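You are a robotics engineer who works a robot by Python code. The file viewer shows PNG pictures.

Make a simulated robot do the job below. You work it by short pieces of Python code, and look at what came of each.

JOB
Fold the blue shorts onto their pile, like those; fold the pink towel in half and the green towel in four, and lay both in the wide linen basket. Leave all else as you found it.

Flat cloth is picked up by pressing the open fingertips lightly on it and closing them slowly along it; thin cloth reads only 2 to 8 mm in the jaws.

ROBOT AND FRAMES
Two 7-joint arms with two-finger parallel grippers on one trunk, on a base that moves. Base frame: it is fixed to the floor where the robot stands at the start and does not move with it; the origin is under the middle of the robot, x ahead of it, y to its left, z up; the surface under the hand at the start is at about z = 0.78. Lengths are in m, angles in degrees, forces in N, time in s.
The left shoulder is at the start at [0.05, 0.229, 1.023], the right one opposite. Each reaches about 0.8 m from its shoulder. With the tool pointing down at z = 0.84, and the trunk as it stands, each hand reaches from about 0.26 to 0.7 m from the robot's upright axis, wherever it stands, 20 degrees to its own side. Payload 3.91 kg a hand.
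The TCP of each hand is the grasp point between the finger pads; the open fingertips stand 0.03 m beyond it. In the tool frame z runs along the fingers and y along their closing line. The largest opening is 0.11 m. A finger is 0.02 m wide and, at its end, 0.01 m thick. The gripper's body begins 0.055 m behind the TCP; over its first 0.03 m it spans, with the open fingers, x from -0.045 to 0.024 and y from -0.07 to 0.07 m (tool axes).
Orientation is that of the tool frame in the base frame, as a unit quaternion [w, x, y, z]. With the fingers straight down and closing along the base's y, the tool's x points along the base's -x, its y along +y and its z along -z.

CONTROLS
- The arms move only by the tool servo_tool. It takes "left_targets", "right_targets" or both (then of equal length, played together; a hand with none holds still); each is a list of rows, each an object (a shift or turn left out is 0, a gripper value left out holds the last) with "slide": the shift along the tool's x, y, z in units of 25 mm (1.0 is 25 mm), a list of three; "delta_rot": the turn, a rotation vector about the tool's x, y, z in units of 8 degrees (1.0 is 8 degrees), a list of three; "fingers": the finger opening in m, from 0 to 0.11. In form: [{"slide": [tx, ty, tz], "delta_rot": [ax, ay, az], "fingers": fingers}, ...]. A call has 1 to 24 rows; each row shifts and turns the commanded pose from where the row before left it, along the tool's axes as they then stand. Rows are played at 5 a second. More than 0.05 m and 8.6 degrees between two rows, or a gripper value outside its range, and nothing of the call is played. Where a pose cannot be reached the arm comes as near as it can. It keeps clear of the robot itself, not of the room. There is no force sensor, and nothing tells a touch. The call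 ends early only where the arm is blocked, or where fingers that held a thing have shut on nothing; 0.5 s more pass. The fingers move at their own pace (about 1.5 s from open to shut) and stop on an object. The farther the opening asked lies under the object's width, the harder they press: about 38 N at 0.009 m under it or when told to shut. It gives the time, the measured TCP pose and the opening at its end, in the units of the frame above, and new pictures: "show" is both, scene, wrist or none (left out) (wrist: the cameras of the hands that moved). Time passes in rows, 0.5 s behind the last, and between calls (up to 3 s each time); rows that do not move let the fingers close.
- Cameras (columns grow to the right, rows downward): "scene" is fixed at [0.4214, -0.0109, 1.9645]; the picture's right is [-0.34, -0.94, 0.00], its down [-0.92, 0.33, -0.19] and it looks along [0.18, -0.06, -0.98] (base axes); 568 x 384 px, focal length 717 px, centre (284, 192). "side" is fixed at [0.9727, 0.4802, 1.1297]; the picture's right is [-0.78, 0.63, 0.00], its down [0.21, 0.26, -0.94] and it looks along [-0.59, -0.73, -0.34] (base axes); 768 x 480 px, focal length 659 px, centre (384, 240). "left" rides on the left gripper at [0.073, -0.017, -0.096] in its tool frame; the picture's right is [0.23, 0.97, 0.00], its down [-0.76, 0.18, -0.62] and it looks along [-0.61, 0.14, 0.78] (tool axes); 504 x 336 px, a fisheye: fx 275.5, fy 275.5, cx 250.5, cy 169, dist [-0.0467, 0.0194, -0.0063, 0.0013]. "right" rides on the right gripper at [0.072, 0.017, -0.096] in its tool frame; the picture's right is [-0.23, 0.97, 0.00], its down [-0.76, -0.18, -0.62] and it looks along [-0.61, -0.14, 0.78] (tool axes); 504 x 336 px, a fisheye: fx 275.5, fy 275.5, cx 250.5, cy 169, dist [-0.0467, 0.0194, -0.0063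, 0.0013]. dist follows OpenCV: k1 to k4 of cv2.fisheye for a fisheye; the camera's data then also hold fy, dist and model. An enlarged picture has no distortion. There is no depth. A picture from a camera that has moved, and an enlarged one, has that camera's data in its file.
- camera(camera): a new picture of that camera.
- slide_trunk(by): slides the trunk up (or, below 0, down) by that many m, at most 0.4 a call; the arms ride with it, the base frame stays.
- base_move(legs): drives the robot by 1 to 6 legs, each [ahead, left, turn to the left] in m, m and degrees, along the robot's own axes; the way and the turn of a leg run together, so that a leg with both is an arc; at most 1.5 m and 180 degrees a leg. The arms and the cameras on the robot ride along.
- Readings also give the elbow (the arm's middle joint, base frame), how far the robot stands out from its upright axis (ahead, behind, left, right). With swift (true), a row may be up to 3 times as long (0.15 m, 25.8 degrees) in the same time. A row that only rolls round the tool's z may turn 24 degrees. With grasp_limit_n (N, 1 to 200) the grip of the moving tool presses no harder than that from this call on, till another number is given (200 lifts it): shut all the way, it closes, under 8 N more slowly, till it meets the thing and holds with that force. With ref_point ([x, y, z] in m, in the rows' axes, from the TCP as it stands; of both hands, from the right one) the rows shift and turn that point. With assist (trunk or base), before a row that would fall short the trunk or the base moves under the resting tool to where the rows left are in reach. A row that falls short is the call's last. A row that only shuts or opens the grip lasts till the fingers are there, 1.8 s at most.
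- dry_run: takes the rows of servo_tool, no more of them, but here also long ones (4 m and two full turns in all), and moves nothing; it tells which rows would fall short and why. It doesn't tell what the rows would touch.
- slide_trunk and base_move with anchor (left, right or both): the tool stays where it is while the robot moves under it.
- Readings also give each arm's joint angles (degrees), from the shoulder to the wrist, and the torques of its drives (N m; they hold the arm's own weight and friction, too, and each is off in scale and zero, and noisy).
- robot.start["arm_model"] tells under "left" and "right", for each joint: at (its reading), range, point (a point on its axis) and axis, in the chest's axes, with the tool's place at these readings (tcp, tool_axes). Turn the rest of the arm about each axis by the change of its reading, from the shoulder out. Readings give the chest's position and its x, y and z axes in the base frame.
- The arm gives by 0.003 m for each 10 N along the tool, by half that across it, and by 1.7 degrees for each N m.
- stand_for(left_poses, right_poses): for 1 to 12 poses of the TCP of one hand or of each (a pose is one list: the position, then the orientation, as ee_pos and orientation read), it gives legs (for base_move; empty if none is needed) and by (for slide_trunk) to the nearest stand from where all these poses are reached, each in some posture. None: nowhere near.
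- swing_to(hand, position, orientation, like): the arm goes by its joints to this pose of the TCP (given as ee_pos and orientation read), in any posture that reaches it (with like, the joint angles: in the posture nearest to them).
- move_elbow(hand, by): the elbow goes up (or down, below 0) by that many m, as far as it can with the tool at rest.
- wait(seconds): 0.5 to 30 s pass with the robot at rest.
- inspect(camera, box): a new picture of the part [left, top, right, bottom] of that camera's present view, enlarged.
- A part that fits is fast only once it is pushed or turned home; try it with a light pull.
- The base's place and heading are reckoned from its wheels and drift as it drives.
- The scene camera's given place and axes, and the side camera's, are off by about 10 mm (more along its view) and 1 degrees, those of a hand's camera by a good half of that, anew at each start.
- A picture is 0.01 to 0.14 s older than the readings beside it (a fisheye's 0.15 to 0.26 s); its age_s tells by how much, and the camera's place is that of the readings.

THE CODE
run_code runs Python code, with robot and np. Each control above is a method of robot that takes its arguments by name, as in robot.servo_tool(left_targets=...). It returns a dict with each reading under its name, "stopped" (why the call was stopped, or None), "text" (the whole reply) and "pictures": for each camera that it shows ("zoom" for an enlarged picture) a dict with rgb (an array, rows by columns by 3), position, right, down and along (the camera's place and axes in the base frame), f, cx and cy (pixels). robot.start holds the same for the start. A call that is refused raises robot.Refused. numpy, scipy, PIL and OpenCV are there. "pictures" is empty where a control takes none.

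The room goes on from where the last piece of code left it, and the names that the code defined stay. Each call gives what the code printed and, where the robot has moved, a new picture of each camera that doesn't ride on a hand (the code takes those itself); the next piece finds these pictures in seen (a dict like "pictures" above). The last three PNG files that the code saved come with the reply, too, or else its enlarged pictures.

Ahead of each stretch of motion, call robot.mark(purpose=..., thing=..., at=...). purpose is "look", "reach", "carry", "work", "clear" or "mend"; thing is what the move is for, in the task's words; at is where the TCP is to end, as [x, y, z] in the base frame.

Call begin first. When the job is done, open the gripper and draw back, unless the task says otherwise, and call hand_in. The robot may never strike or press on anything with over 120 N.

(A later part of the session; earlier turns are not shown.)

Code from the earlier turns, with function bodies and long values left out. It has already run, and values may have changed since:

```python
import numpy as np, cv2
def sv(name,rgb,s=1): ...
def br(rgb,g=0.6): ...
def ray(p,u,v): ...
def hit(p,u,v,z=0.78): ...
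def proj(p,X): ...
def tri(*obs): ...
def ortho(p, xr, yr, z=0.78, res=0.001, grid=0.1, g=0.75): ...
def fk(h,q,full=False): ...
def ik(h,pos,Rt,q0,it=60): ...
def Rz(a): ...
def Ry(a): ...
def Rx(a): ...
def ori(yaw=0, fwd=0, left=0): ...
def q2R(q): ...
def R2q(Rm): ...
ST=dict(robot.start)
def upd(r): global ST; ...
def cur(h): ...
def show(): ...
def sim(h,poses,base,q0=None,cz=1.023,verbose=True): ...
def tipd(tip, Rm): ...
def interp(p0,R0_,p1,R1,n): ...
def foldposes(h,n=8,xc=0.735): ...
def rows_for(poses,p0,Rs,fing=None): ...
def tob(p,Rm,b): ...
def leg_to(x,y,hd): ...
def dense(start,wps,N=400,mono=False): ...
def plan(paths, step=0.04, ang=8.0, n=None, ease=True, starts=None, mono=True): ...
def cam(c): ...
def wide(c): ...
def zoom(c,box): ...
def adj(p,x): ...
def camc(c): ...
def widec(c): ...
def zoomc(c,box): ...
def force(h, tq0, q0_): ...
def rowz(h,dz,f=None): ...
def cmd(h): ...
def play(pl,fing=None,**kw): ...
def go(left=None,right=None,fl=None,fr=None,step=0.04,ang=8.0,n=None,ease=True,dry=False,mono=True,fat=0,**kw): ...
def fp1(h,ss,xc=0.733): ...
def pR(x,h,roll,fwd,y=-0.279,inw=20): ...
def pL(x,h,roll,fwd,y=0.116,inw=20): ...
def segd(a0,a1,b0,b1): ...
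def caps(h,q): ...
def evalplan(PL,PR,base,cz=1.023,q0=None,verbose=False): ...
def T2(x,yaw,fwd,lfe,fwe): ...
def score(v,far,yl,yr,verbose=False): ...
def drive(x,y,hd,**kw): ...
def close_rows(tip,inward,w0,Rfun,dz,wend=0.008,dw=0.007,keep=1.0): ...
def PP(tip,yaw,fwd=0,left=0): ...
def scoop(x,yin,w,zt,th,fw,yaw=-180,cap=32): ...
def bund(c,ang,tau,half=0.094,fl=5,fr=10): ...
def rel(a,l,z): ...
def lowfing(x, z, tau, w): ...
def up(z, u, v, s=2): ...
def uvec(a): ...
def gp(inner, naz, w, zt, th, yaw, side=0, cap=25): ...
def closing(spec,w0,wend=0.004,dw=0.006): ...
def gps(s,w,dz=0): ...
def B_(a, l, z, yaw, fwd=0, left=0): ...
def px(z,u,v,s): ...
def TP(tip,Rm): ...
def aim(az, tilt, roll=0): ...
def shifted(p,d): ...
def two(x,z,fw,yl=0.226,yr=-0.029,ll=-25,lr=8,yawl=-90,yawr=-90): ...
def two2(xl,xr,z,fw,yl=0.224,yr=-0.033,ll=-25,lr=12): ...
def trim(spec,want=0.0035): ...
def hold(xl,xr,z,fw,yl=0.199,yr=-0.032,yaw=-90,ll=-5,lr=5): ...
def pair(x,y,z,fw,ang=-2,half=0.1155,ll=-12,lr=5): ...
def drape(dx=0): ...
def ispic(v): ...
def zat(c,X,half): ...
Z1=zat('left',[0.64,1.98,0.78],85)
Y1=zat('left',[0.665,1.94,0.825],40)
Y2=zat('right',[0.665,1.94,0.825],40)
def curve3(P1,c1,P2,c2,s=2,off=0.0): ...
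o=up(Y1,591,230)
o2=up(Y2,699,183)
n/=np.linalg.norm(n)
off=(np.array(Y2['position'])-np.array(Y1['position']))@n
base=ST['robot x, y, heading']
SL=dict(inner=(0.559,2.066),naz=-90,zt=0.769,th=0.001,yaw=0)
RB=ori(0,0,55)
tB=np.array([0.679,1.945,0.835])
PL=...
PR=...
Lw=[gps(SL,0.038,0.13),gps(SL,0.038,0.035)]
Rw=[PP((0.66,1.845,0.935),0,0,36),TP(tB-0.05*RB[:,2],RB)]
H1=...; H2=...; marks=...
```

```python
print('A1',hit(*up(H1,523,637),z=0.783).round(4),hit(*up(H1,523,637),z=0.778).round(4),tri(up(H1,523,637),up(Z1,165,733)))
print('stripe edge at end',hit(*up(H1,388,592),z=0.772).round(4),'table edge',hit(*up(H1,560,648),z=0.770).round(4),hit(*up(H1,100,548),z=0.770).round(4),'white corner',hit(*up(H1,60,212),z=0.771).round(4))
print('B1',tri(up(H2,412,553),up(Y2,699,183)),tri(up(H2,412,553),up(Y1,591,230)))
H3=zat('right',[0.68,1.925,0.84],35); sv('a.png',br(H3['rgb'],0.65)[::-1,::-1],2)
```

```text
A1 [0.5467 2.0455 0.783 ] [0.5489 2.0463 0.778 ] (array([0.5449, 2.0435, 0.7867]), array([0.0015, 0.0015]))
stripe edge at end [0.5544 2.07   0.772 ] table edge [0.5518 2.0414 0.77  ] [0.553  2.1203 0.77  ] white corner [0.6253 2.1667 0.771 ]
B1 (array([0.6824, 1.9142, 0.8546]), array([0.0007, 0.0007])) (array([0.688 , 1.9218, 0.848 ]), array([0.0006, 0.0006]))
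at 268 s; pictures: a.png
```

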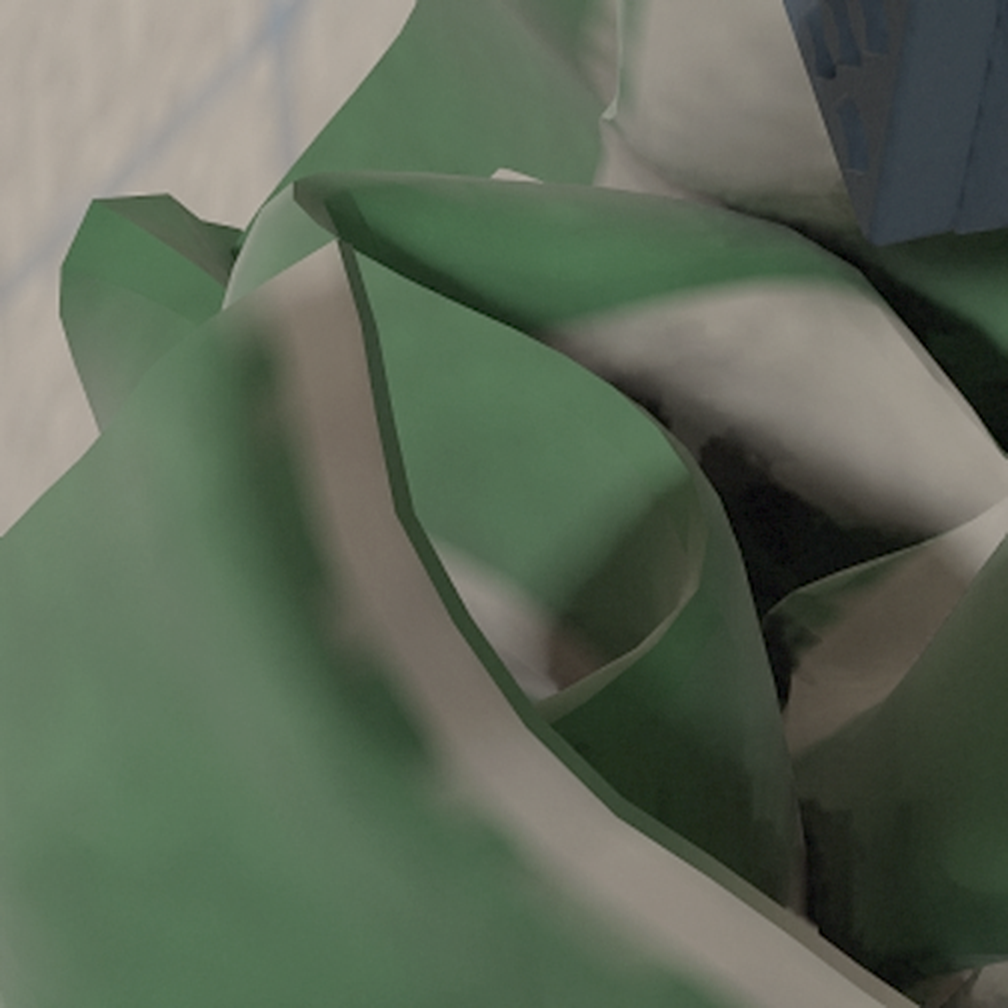

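```python
SL=dict(inner=(0.563,2.068),naz=-90,zt=0.769,th=0.001,yaw=0)
tB=np.array([0.679,1.944,0.8385])
go([gps(SL,0.037)],[TP(tB,RB)],fr=0.032,step=0.015)
H1=zoomc('left',[150,50,370,230]); H2=zoomc('right',[130,50,350,230])
sv('a.png',br(H1['rgb'],0.7)[::-1,::-1],2); sv('b.png',br(H2['rgb'],0.7)[::-1,::-1],2); show()
```

```text
left 5 rows; off [-0.5 -0.8  9.7] mm 0.4 deg; w 0.0372
right 5 rows; off [-1.   0.5  0.8] mm 0.2 deg; w 0.0315
left [0.5625 2.048  0.8093] z [ 0.01  0.03 -1.  ] x [-1.    0.   -0.01] w 0.0372 q [82.6, 32.8, -99.7, 107.6, 79.3, -80.3, 78.5] tq [5.03, -0.52, 1.33, -1.06, -0.52, 0.78, -0.04]
right [0.678  1.9199 0.8565] z [-0.    0.82 -0.57] x [-1. -0.  0.] w 0.0315 q [73.1, 31.0, -87.5, 75.8, -50.8, 49.6, -160.6] tq [16.56, -0.48, 7.69, 1.33, 0.49, -0.35, 0.13]
base [0.152, 1.963, -2.2] chest [0.1506, 1.9583, 1.098] out [0.58, 0.3, 0.44, 0.43] t 269.1 stopped None
at 270 s; pictures: scene, side, a.png, b.png
```

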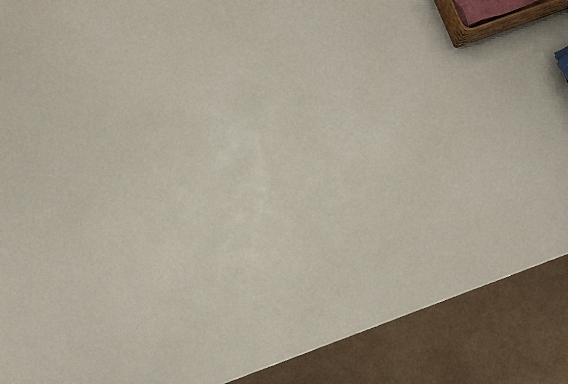

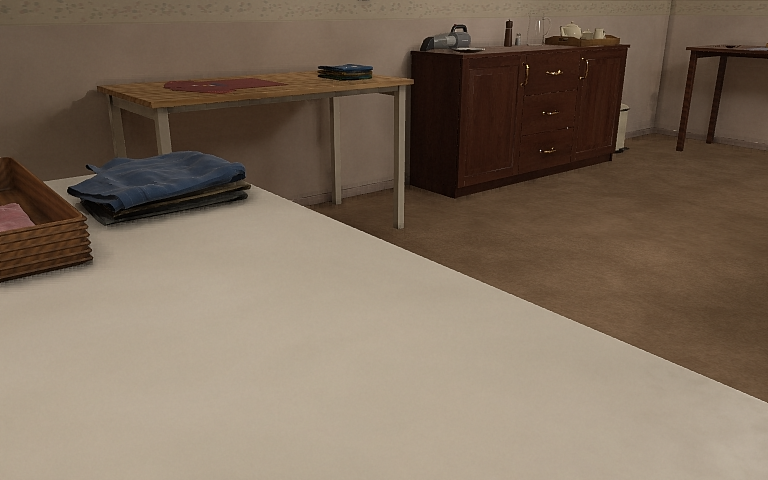

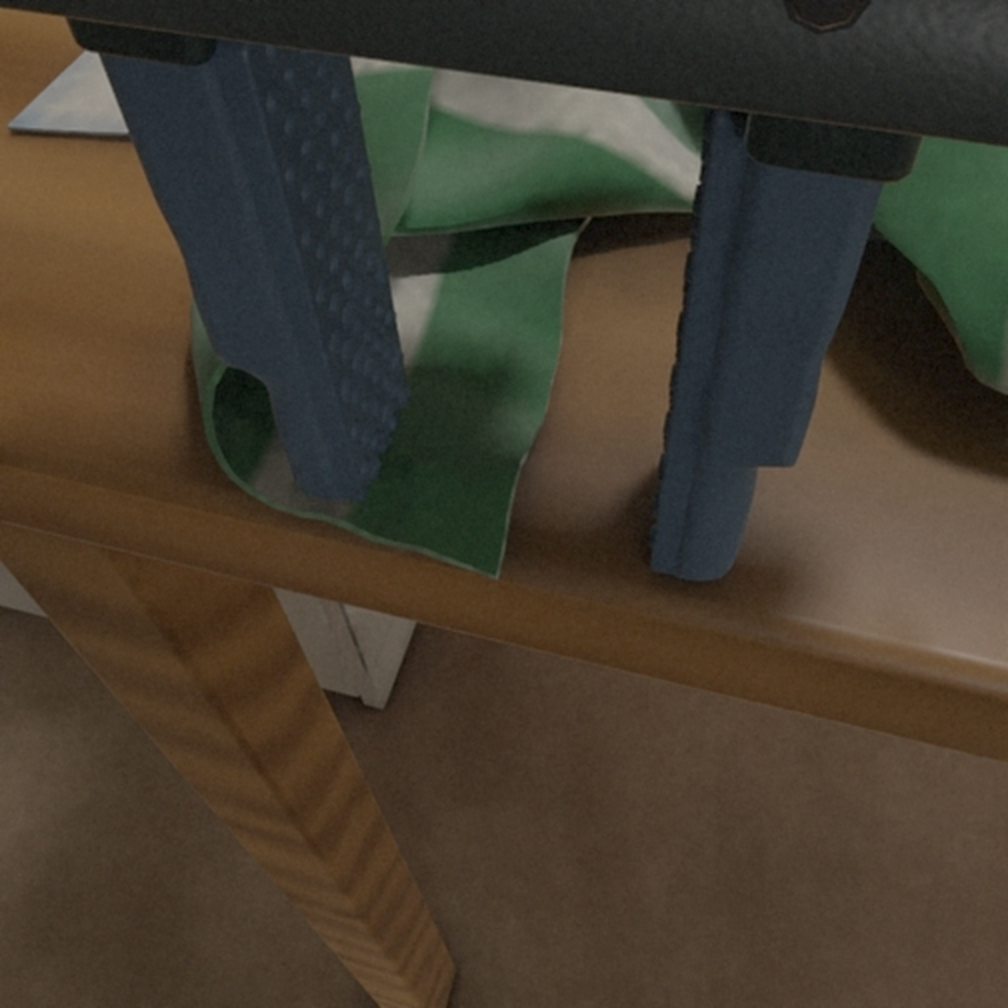

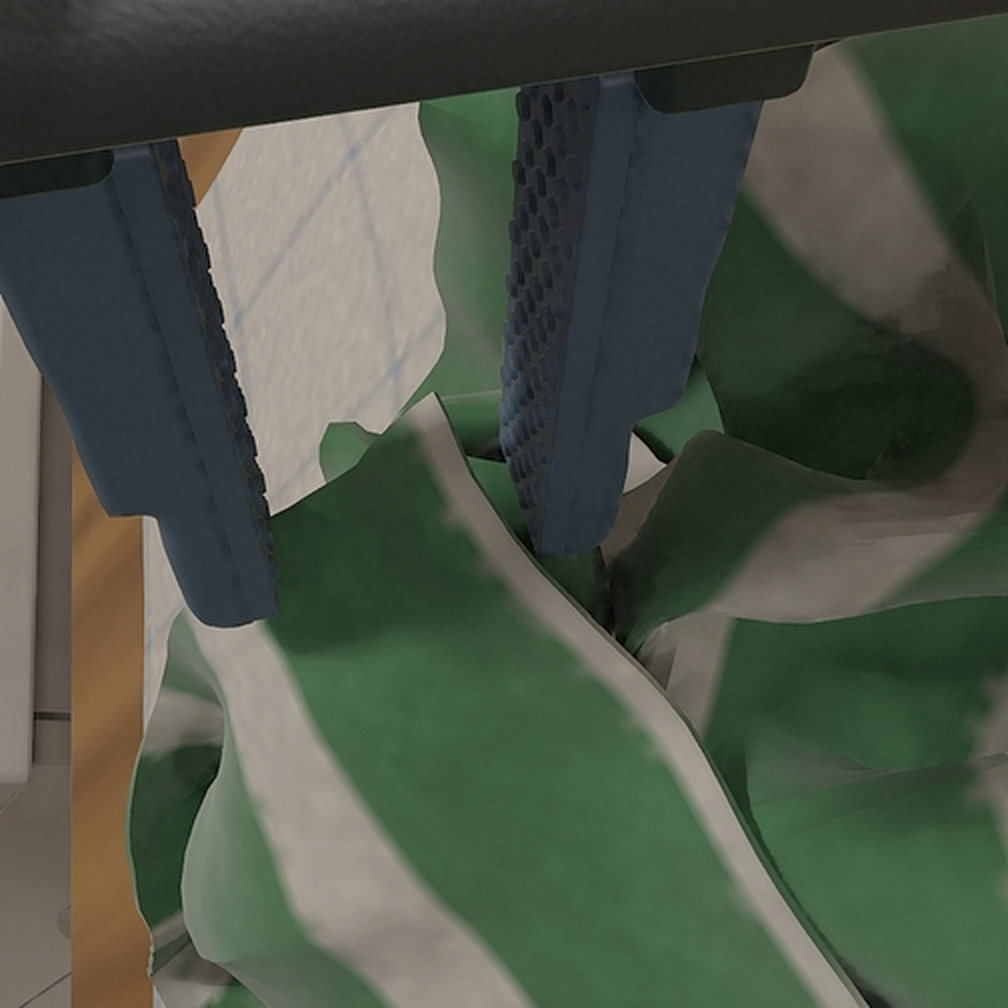

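```python
p,Rm=cur('right')
X,res=tri(up(H3,338,240),up(H2,436,393)); print(X,res,'tool',(Rm.T@(X-p)).round(4))
for z in(0.845,0.85,0.855,0.86):
    X=hit(*up(H2,436,393),z=z); X2=hit(*up(H2,500,525),z=z-0.003);print(z,X.round(4),(Rm.T@(X-p)).round(4),(Rm.T@(X2-p)).round(4))
sv('a.png',marks(H2,[p+Rm@[sx*0.01,sy*0.016,z] for sx in(-1,1) for sy in(-1,1) for z in(0.03,0.02,0.01)]+[p+Rm@[sx*0.01,0,z] for sx in(-1,1) for z in(0.03,0.02,0.01,0)]))
```

```text
[0.7045 1.9439 0.8284] [0.0016 0.0016] tool [-0.0266 -0.0093  0.0357]
0.845 [0.685  1.9244 0.845 ] [-0.0071 -0.0069  0.0103] [ 0.0118 -0.0099  0.0111]
0.85 [0.6798 1.9191 0.85  ] [-0.0018 -0.0058  0.0031] [ 0.0156 -0.0087  0.0042]
0.855 [0.6745 1.9139 0.855 ] [ 0.0035 -0.0047 -0.0041] [ 0.0195 -0.0074 -0.0028]
0.86 [0.6692 1.9086 0.86  ] [ 0.0088 -0.0036 -0.0113] [ 0.0233 -0.0062 -0.0097]
at 270 s; pictures: a.png
```

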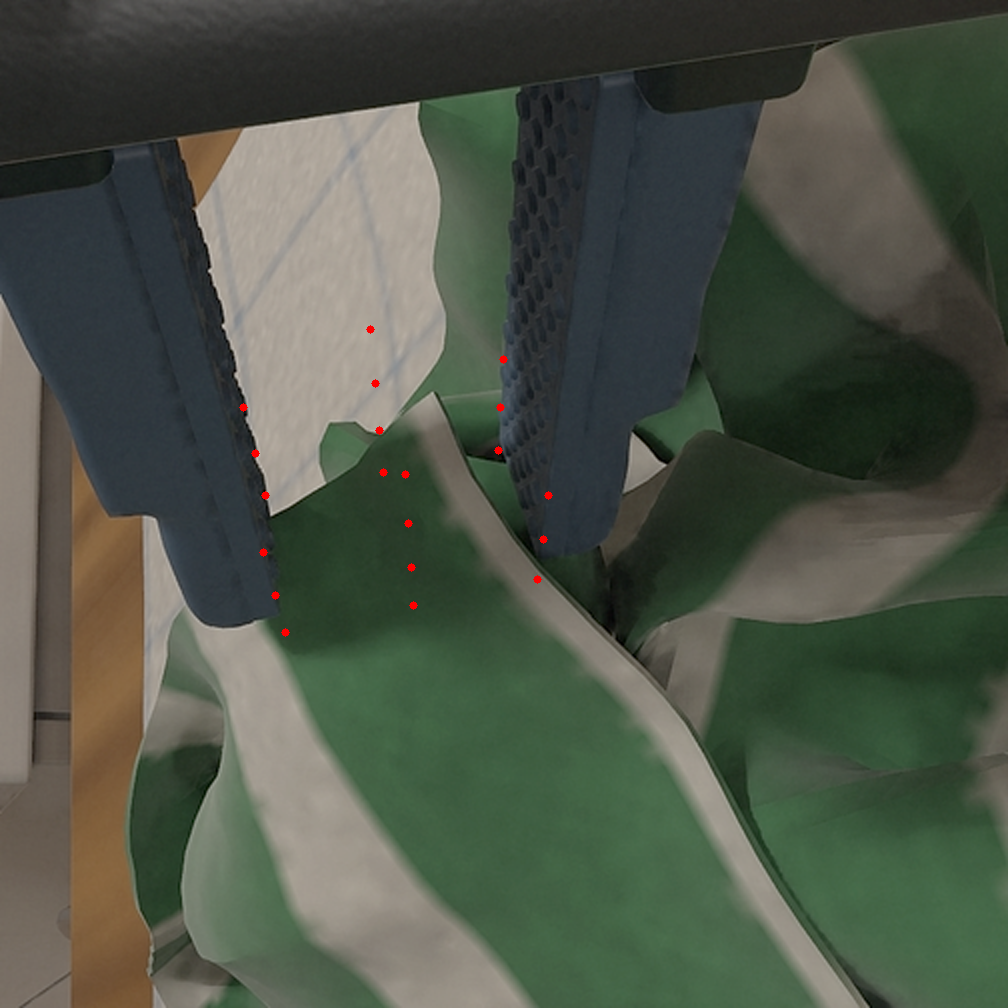

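```python
SL['zt']=0.7755
ws=[0.037,0.034,0.028,0.022,0.016,0.010,0.0,0.0,0.0]
plL=[gps(SL,max(w,0.003)) for w in ws]
plR=[TP(tB+RB[:,2]*0.003,RB) for w in ws]
wr=[0.032,0.028,0.024,0.019,0.014,0.009,0,0,0]
play({'left':plL,'right':plR},{'left':ws,'right':wr})
H1=zoomc('left',[150,50,370,230]); H2=zoomc('right',[130,50,350,230])
sv('a.png',np.hstack([br(H1['rgb'],0.7)[::-1,::-1],br(H2['rgb'],0.7)[::-1,::-1]]),1.5); show()
```

```text
left 9 rows; off [ 0.8 -0.9  3.7] mm 0.5 deg; w 0.0
right 9 rows; off [0.1 0.  0.4] mm 0.1 deg; w 0.0018
left [0.5638 2.0626 0.8099] z [ 0.01  0.1  -1.  ] x [-1.    0.   -0.01] w 0.0 q [84.6, 32.7, -102.0, 107.7, 79.5, -82.6, 78.8] tq [8.02, 0.49, 3.1, 0.2, -0.09, -0.22, 0.03]
right [0.6791 1.9219 0.8544] z [-0.    0.82 -0.57] x [-1. -0. -0.] w 0.0018 q [72.9, 30.7, -87.5, 75.7, -51.1, 49.2, -160.6] tq [16.13, -0.26, 7.86, 1.1, 0.52, -0.28, 0.07]
base [0.152, 1.963, -2.3] chest [0.1515, 1.9584, 1.0979] out [0.58, 0.3, 0.44, 0.43] t 271.8 stopped None
at 272 s; pictures: scene, side, a.png
```

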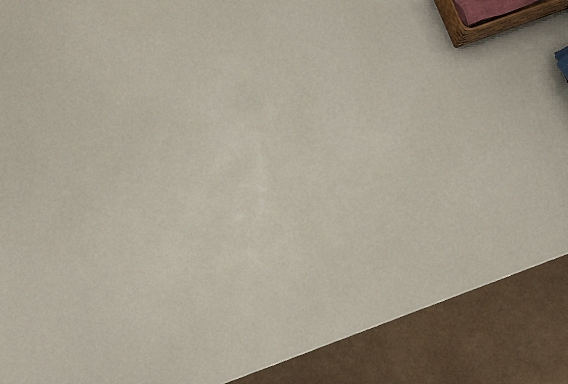

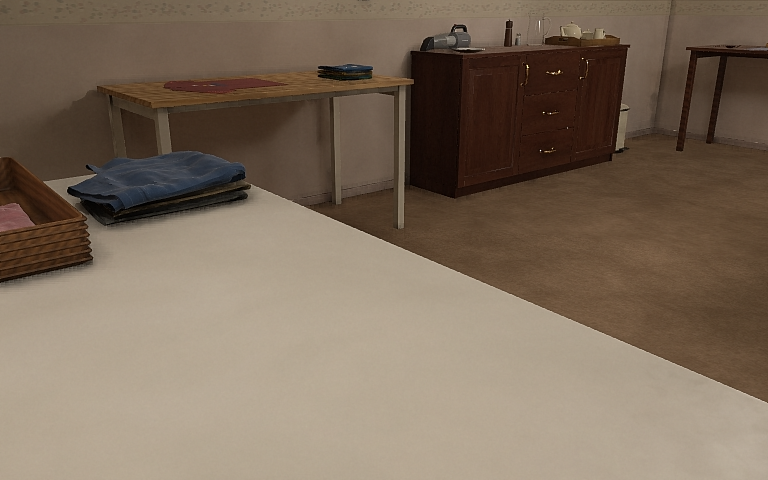

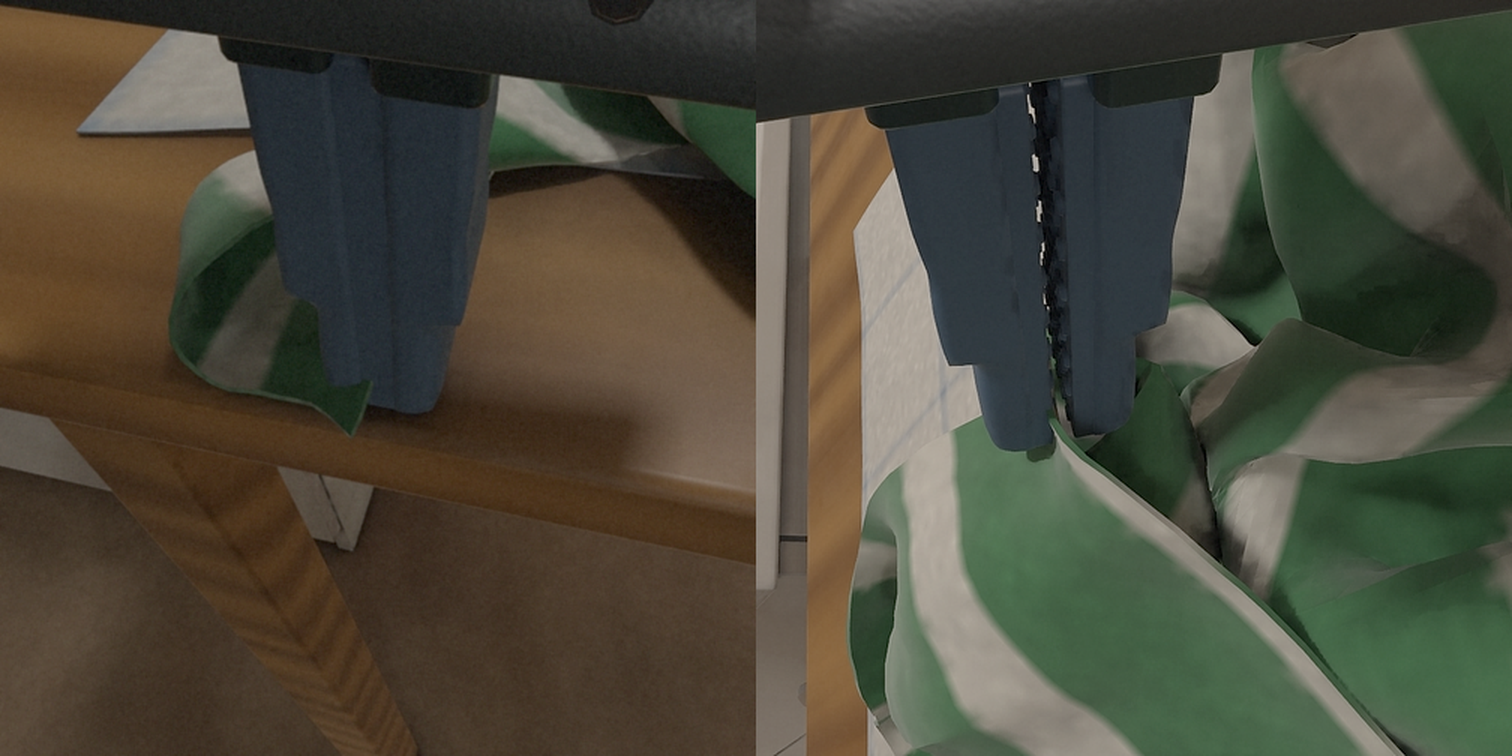

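```python
H1=zoomc('left',[225,85,305,165]); sv('a.png',br(H1['rgb'],0.55)[::-1,::-1],2)
H4=zat('right',[0.563,2.065,0.785],30); sv('b.png',br(H4['rgb'],0.6)[::-1,::-1],2); print(proj(camc('right'),[0.563,2.065,0.785]))
```

```text
Traceback (most recent call last):
  File "code103", line 2, in <module>
    H4=zat('right',[0.563,2.065,0.785],30); sv('b.png',br(H4['rgb'],0.6)[::-1,::-1],2); print(proj(camc('right'),[0.563,2.065,0.785]))
  File "code90", line 4, in zat
    return zoomc(c,[u0,v0,u1,v1])
  File "code16", line 4, in zoomc
    def zoomc(c,box): return adj(zoom(c,box),CAL[c])
                                 ~~~~^^^^^^^
  File "code13", line 48, in zoom
    def zoom(c,box): return robot.inspect(camera=c,box=[int(v) for v in box])['pictures']['zoom']
                            ~~~~~~~~~~~~~^^^^^^^^^^^^^^^^^^^^^^^^^^^^^^^^^^^^
Refused: -33 is not a number from 0 to 336
at 272 s; pictures: a.png
```

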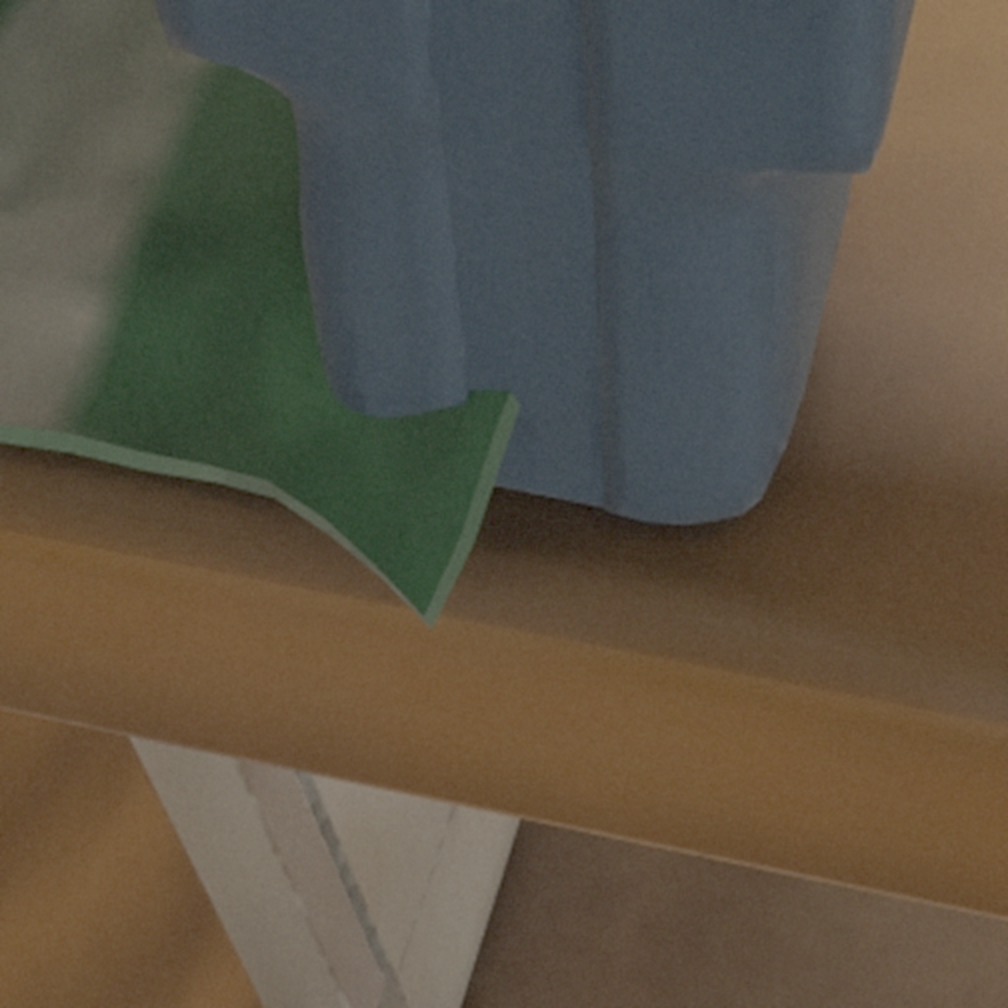

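```python
robot.mark(purpose='mend',thing='green towel',at=[0.562,2.088,0.806])
SL=dict(inner=(0.562,2.090),naz=-90,zt=0.7745,th=0.0,yaw=0)
p0,R0_=cmd('left')
pl=[(p0+[0,0,0.009],gps(SL,0.03)[1]),gps(SL,0.045,0.011),gps(SL,0.04,0.011),gps(SL,0.038,0.011),gps(SL,0.038,0.005),gps(SL,0.038)]
play({'left':pl},{'left':[0.012,0.03,0.038,0.038,0.038,0.038]})
H1=zoomc('left',[150,50,370,230]); sv('a.png',br(H1['rgb'],0.65)[::-1,::-1],2); show()
```

```text
left 6 rows; off [0.7 0.4 5.4] mm 0.6 deg; w 0.0387
left [0.5627 2.0714 0.8099] z [ 0.01  0.01 -1.  ] x [-1.    0.   -0.01] w 0.0387 q [83.2, 37.7, -100.3, 110.0, 79.4, -78.5, 76.0] tq [7.17, -0.8, 3.35, -0.08, -0.13, 0.86, 0.07]
right [0.679  1.922  0.8548] z [-0.    0.82 -0.57] x [-1. -0. -0.] w 0.0018 q [72.9, 30.7, -87.5, 75.7, -51.1, 49.2, -160.7] tq [15.54, -0.86, 8.1, 0.72, 0.52, -0.3, 0.01]
base [0.152, 1.963, -2.2] chest [0.1513, 1.9586, 1.0982] out [0.58, 0.3, 0.46, 0.43] t 273.2 stopped None
at 273 s; pictures: scene, side, a.png
```

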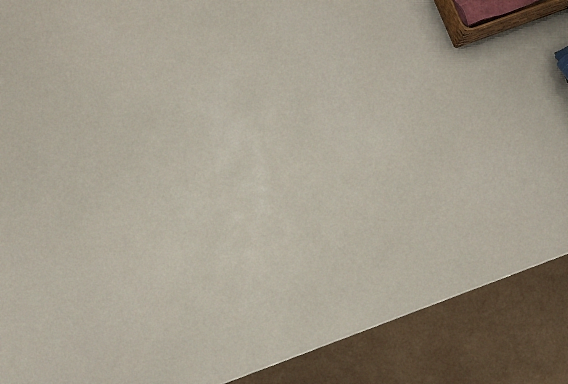

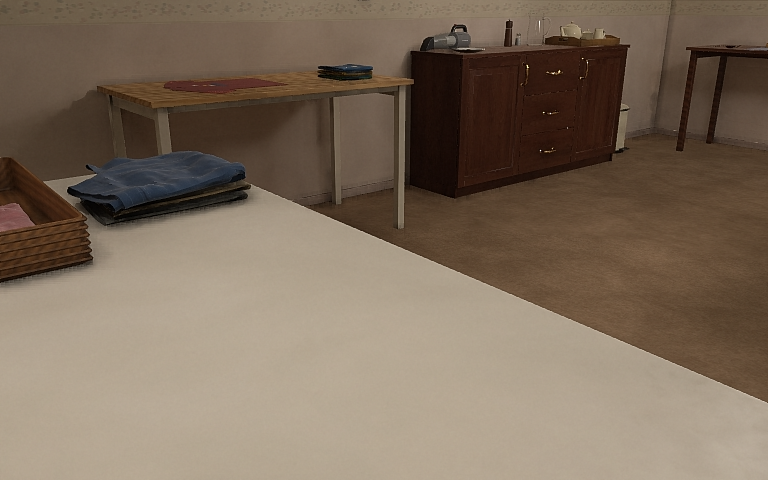

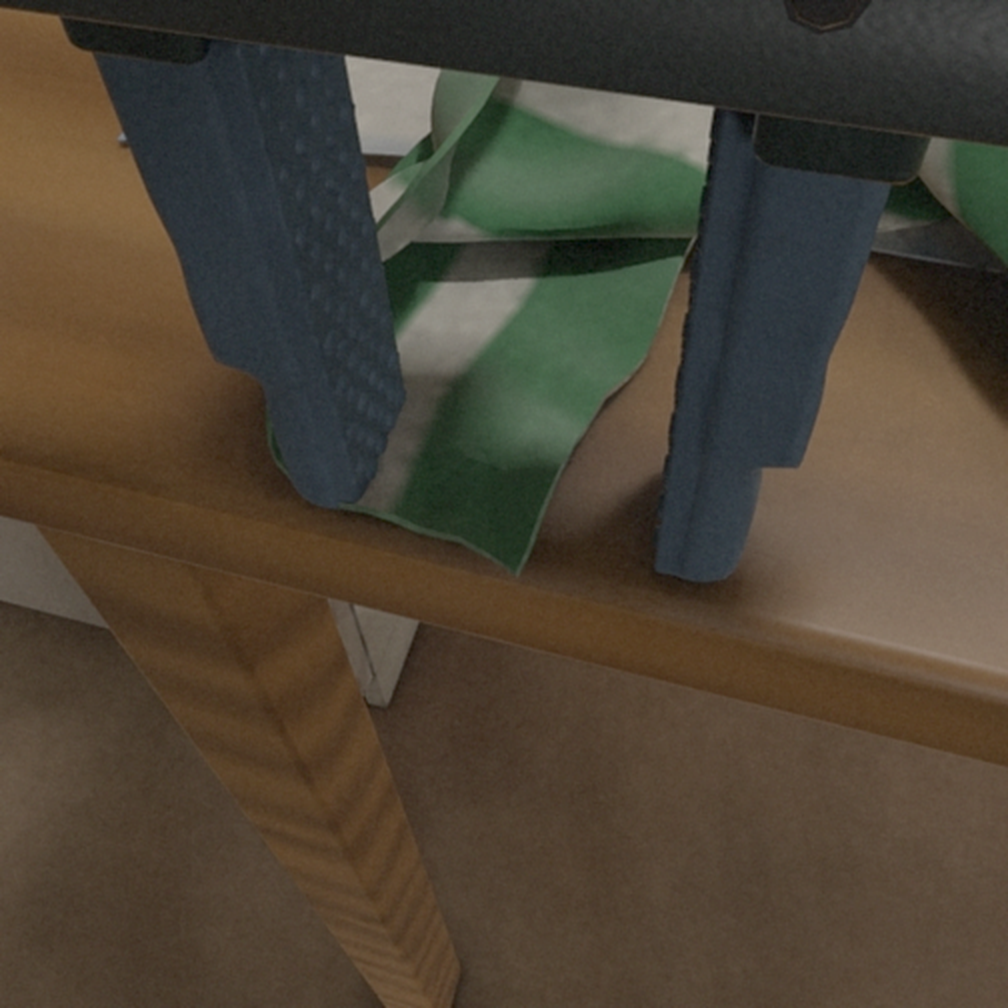

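```python
SL['th']=-0.0002; SL['zt']=0.775
closing({'left':SL},0.038,wend=0.002,dw=0.005)
H1=zoomc('left',[215,75,315,175]); sv('a.png',br(H1['rgb'],0.55)[::-1,::-1],2); show()
```

```text
left 9 rows; off [ 1.2 -1.9  5.6] mm 0.4 deg; w 0.0037
left [0.5632 2.0878 0.8104] z [ 0.01 -0.02 -1.  ] x [-1.    0.   -0.01] w 0.0037 q [82.9, 41.6, -99.9, 111.4, 79.5, -77.1, 73.2] tq [7.1, 1.05, 2.56, -0.19, -0.1, -0.59, 0.02]
right [0.6791 1.9217 0.8544] z [-0.    0.82 -0.57] x [-1. -0. -0.] w 0.0018 q [72.9, 30.7, -87.5, 75.7, -51.1, 49.2, -160.7] tq [16.01, -0.2, 8.0, 1.06, 0.51, -0.25, 0.06]
base [0.152, 1.963, -2.3] chest [0.1515, 1.9582, 1.0979] out [0.58, 0.3, 0.48, 0.43] t 275.1 stopped None
at 275 s; pictures: scene, side, a.png
```

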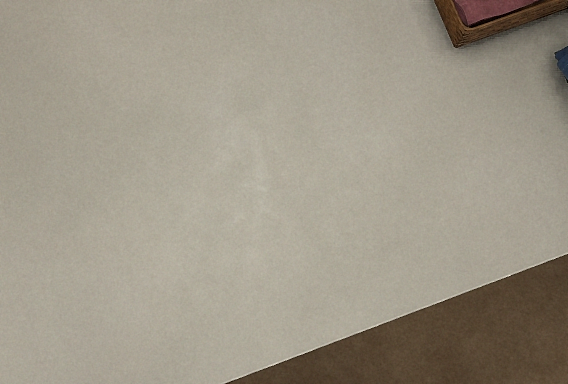

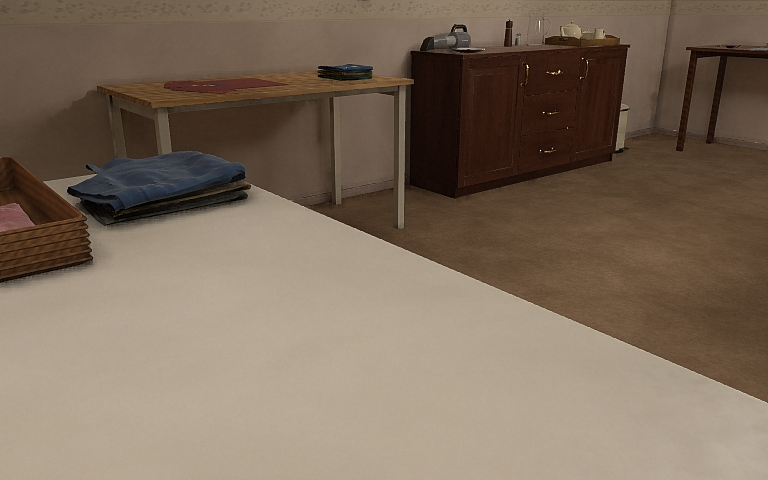

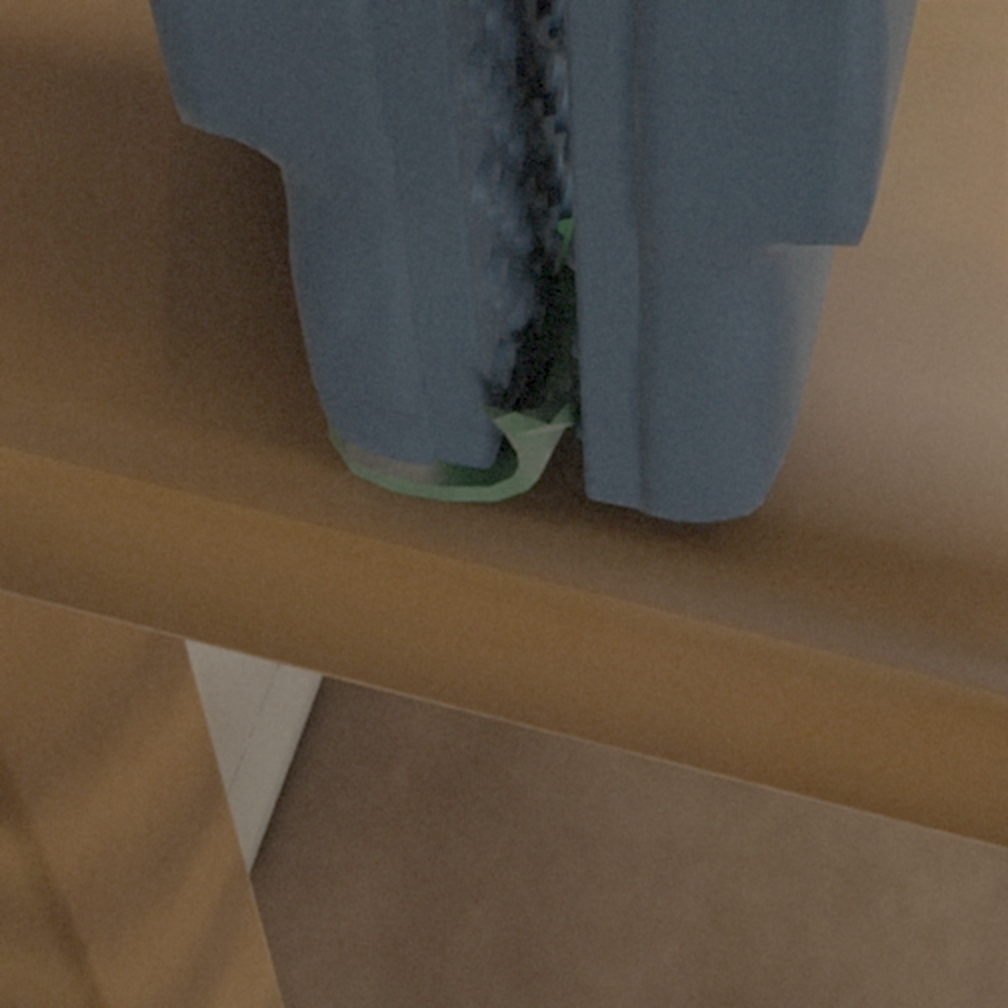

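```python
PL=[PP((0.575,2.085,0.865),-22,4,-4),PP((0.615,2.085,0.97),-66,14,-12),PP((0.65,2.09,1.09),-112,24,-21),PP((0.67,2.095,1.21),-152,33,-29),PP((0.675,2.10,1.33),-180,38,-33)]
PR=[PP((0.68,1.932,0.895),0,3,51),PP((0.68,1.89,0.985),0,12,45),PP((0.678,1.85,1.095),0,22,40),PP((0.675,1.83,1.21),0,32,35),PP((0.675,1.82,1.33),0,38,33)]
print(evalplan(PL,PR,base,cz=1.098))
if go(PL,PR,dry=True,ang=8.3):
    robot.mark(purpose='carry',thing='green towel',at=PL[-1][0].round(3).tolist())
    go(PL,PR,ang=8.3,mono=False); show()
    A=widec('left');Bw=widec('right')
    sv('a.png',np.hstack([br(A['rgb'],0.7)[::-1,::-1],br(Bw['rgb'],0.7)[::-1,::-1]]),1.5)
    A2=camc('left');B2=camc('right')
    sv('b.png',np.hstack([br(A2['rgb'],0.7)[::-1,::-1],br(B2['rgb'],0.7)[::-1,::-1]]),1.5)
```

```text
(np.float64(0.0), np.float64(0.132), np.float64(0.202), 25)
25 rows: every row is in reach
left 25 rows; off [-0.5 -0.7  0.6] mm 0.3 deg; w 0.003
right 25 rows; off [-0.5  0.5 -0.5] mm 0.3 deg; w 0.0018
left [0.6571 2.1144 1.3556] z [ 0.58 -0.5  -0.64] x [0.79 0.18 0.58] w 0.003 q [122.9, 38.3, -63.4, 75.3, 100.3, -90.5, -129.5] tq [9.67, -1.33, 3.87, -0.81, -0.22, 0.98, 0.09]
right [0.6571 1.8054 1.3545] z [ 0.58  0.51 -0.64] x [-0.79  0.18 -0.58] w 0.0018 q [132.3, 35.6, -82.0, 71.7, -66.2, 79.4, -134.5] tq [12.88, -2.66, 6.18, -2.49, -0.17, -0.86, 0.09]
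base [0.152, 1.963, -2.3] chest [0.1521, 1.9587, 1.0979] out [0.54, 0.3, 0.48, 0.46] t 281.4 stopped None
at 284 s; pictures: scene, side, a.png, b.png
```

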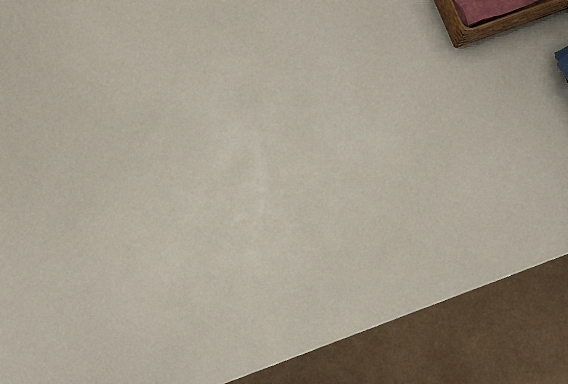

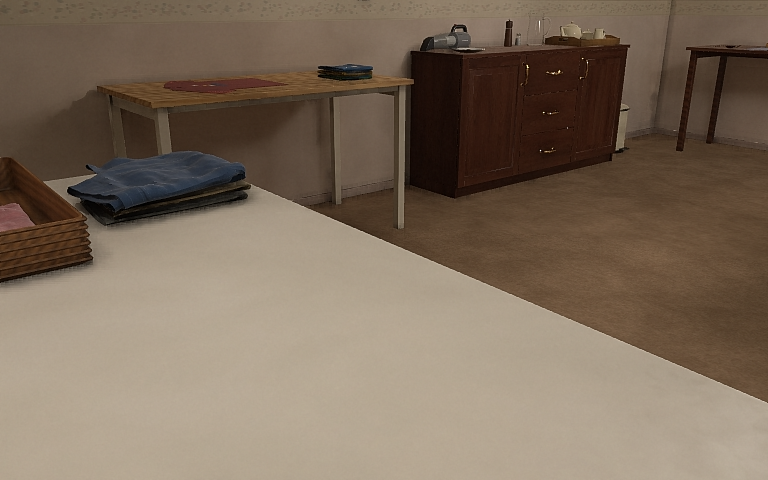

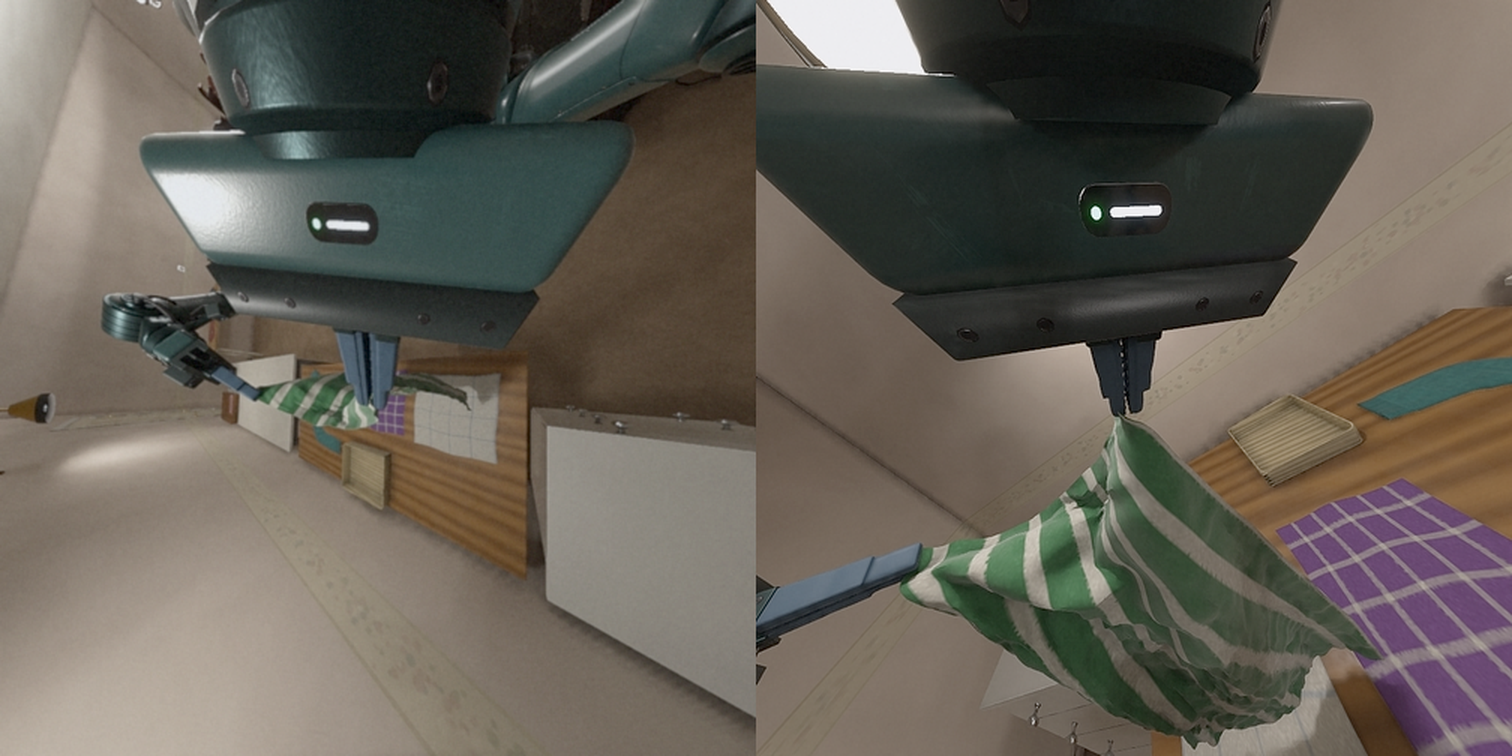

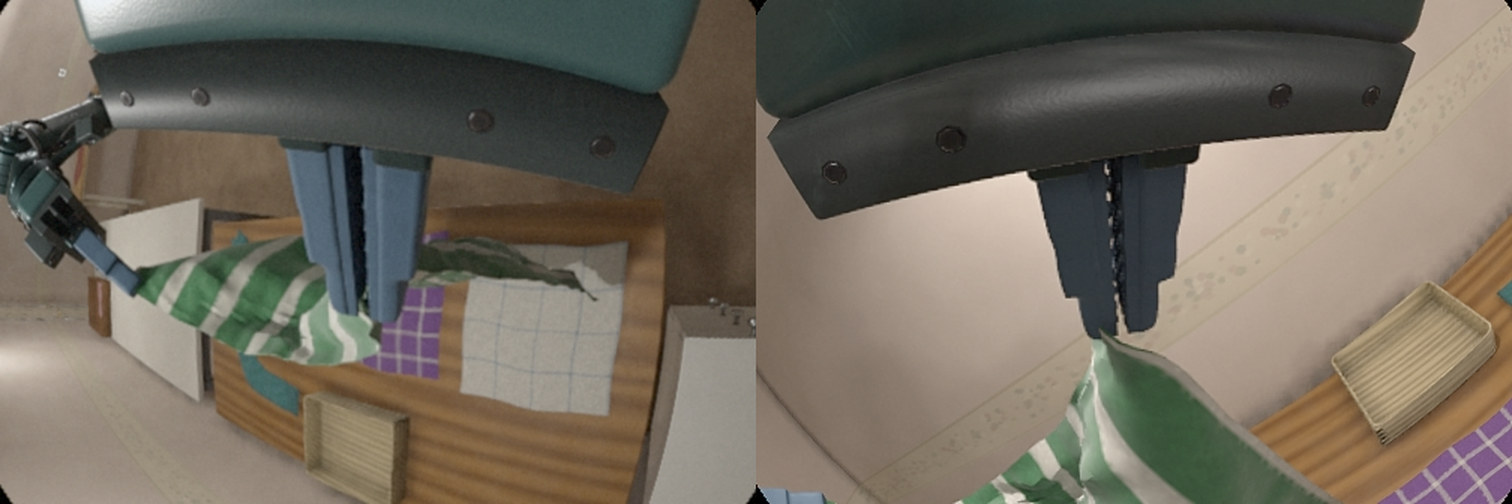

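```python
show()
Q1=zat('left',[0.74,1.98,0.78],70); sv('a.png',br(Q1['rgb'],0.7)[::-1,::-1],2)
sv('b.png',ortho(Q1,(0.5,1.0),(1.7,2.25),z=0.775,res=0.0007,grid=0.05))
Q2=zoomc('right',[100,0,400,120]); sv('c.png',br(Q2['rgb'],0.7)[::-1,::-1],2)
```

```text
left [0.6571 2.1144 1.3556] z [ 0.58 -0.5  -0.64] x [0.79 0.18 0.58] w 0.003 q [122.9, 38.3, -63.4, 75.3, 100.3, -90.5, -129.5] tq [9.67, -1.33, 3.87, -0.81, -0.22, 0.98, 0.09]
right [0.6571 1.8054 1.3545] z [ 0.58  0.51 -0.64] x [-0.79  0.18 -0.58] w 0.0018 q [132.3, 35.6, -82.0, 71.7, -66.2, 79.4, -134.5] tq [12.88, -2.66, 6.18, -2.49, -0.17, -0.86, 0.09]
base [0.152, 1.963, -2.3] chest [0.1521, 1.9587, 1.0979] out [0.54, 0.3, 0.48, 0.46] t 281.4 stopped None
at 285 s; pictures: a.png, b.png, c.png
```

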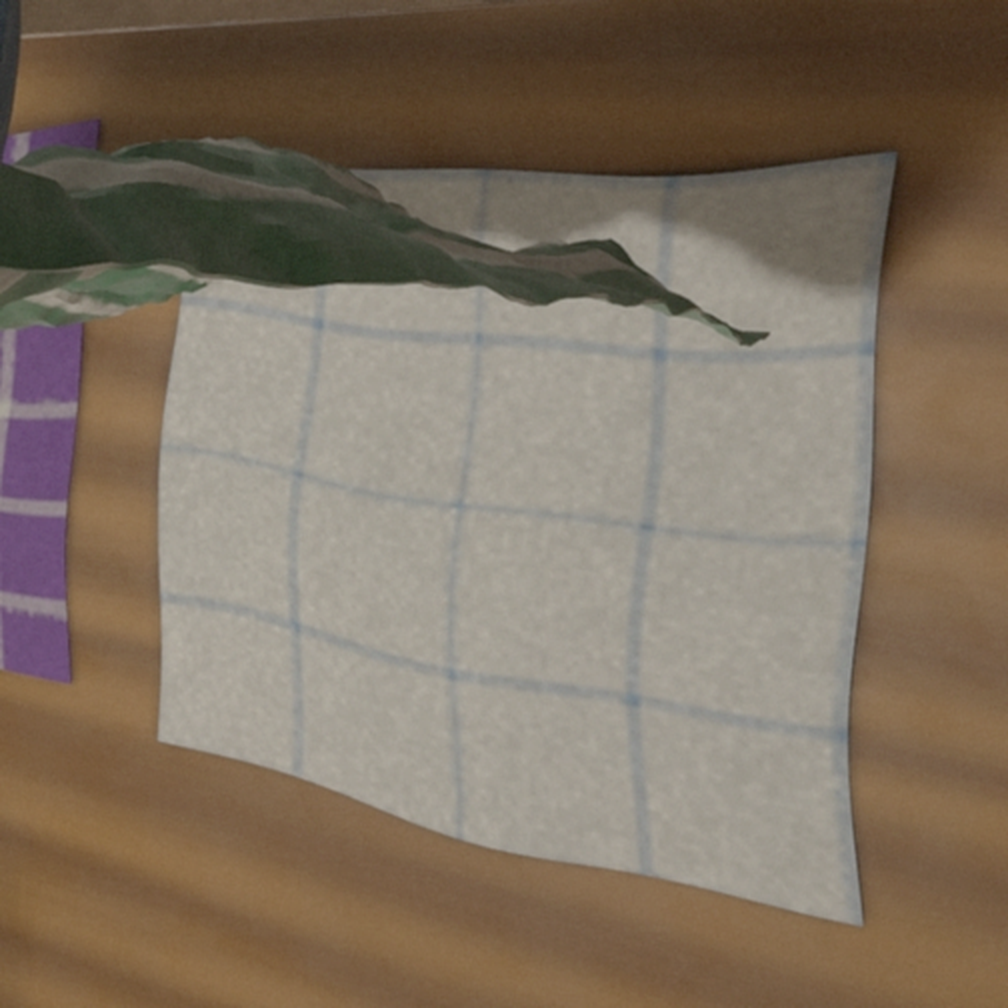

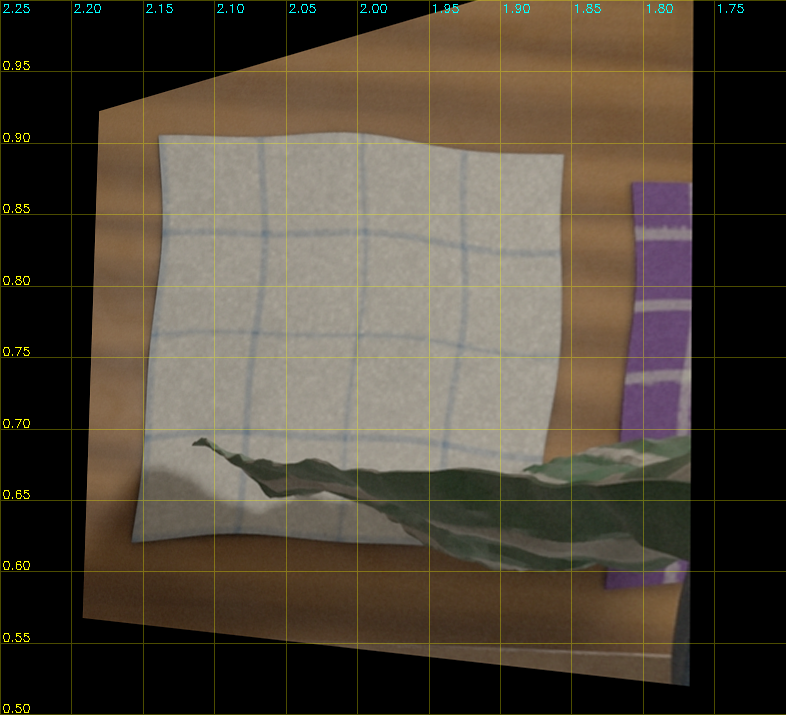

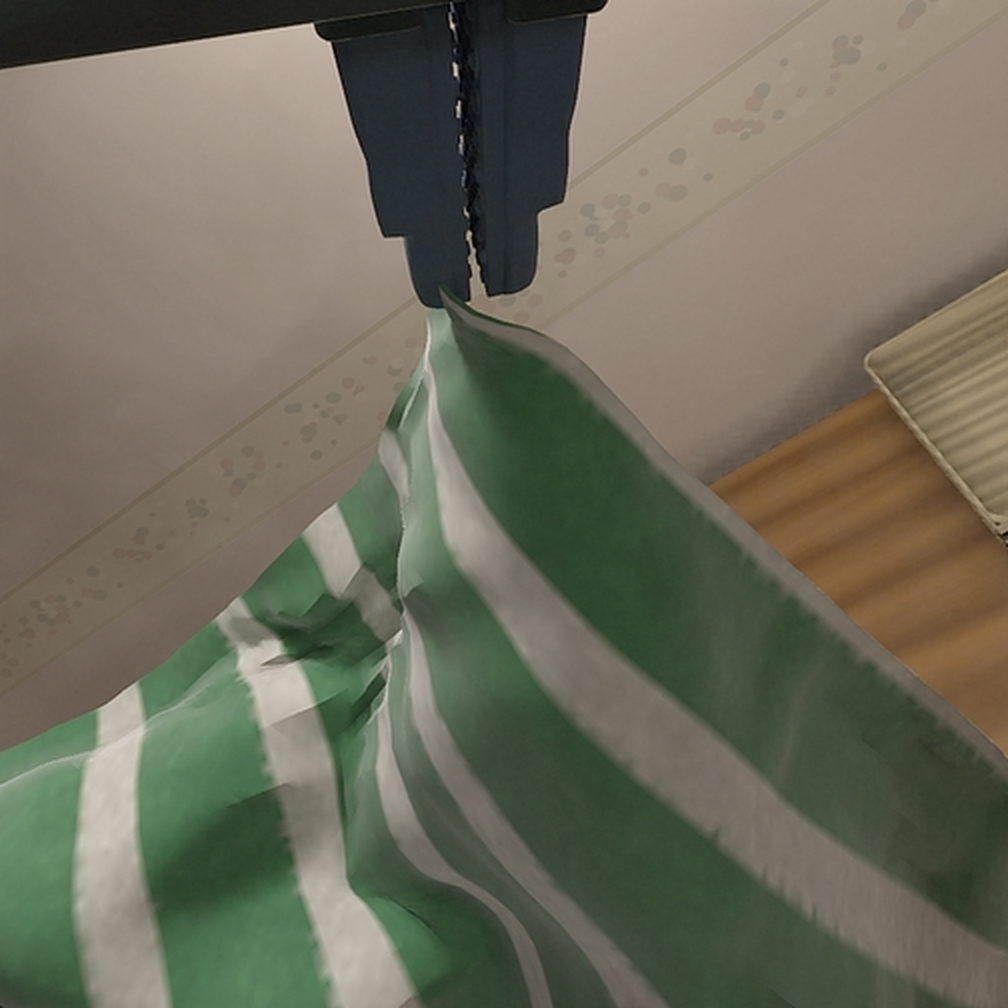

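```python
def hitx(o,x):
    d=ray(*o); p=np.array(o[0]['position']); return p+d*(x-p[0])/d[0]
print(Bw['position'],A['position'])
print('B2',tri(up(Bw,1378-756,658,1.5),up(Q1,207,285)))
print('A2',tri(up(Bw,1190-756,748,1.5),up(Q1,770,335)))
Q3=zoomc('left',[300,60,460,200]); sv('a.png',br(Q3['rgb'],0.7)[::-1,::-1],2)
Q4=zoomc('right',[250,0,504,60]); sv('b.png',br(Q4['rgb'],0.7)[::-1,::-1],2)
```

```text
[0.54561913 1.77719041 1.37775212] [0.66586817 2.19401017 1.4508599 ]
B2 (array([0.6962, 1.8034, 0.6289]), array([0.0266, 0.0266]))
A2 (array([0.6746, 2.1216, 0.7952]), array([0.0144, 0.0144]))
at 285 s; pictures: a.png, b.png
```

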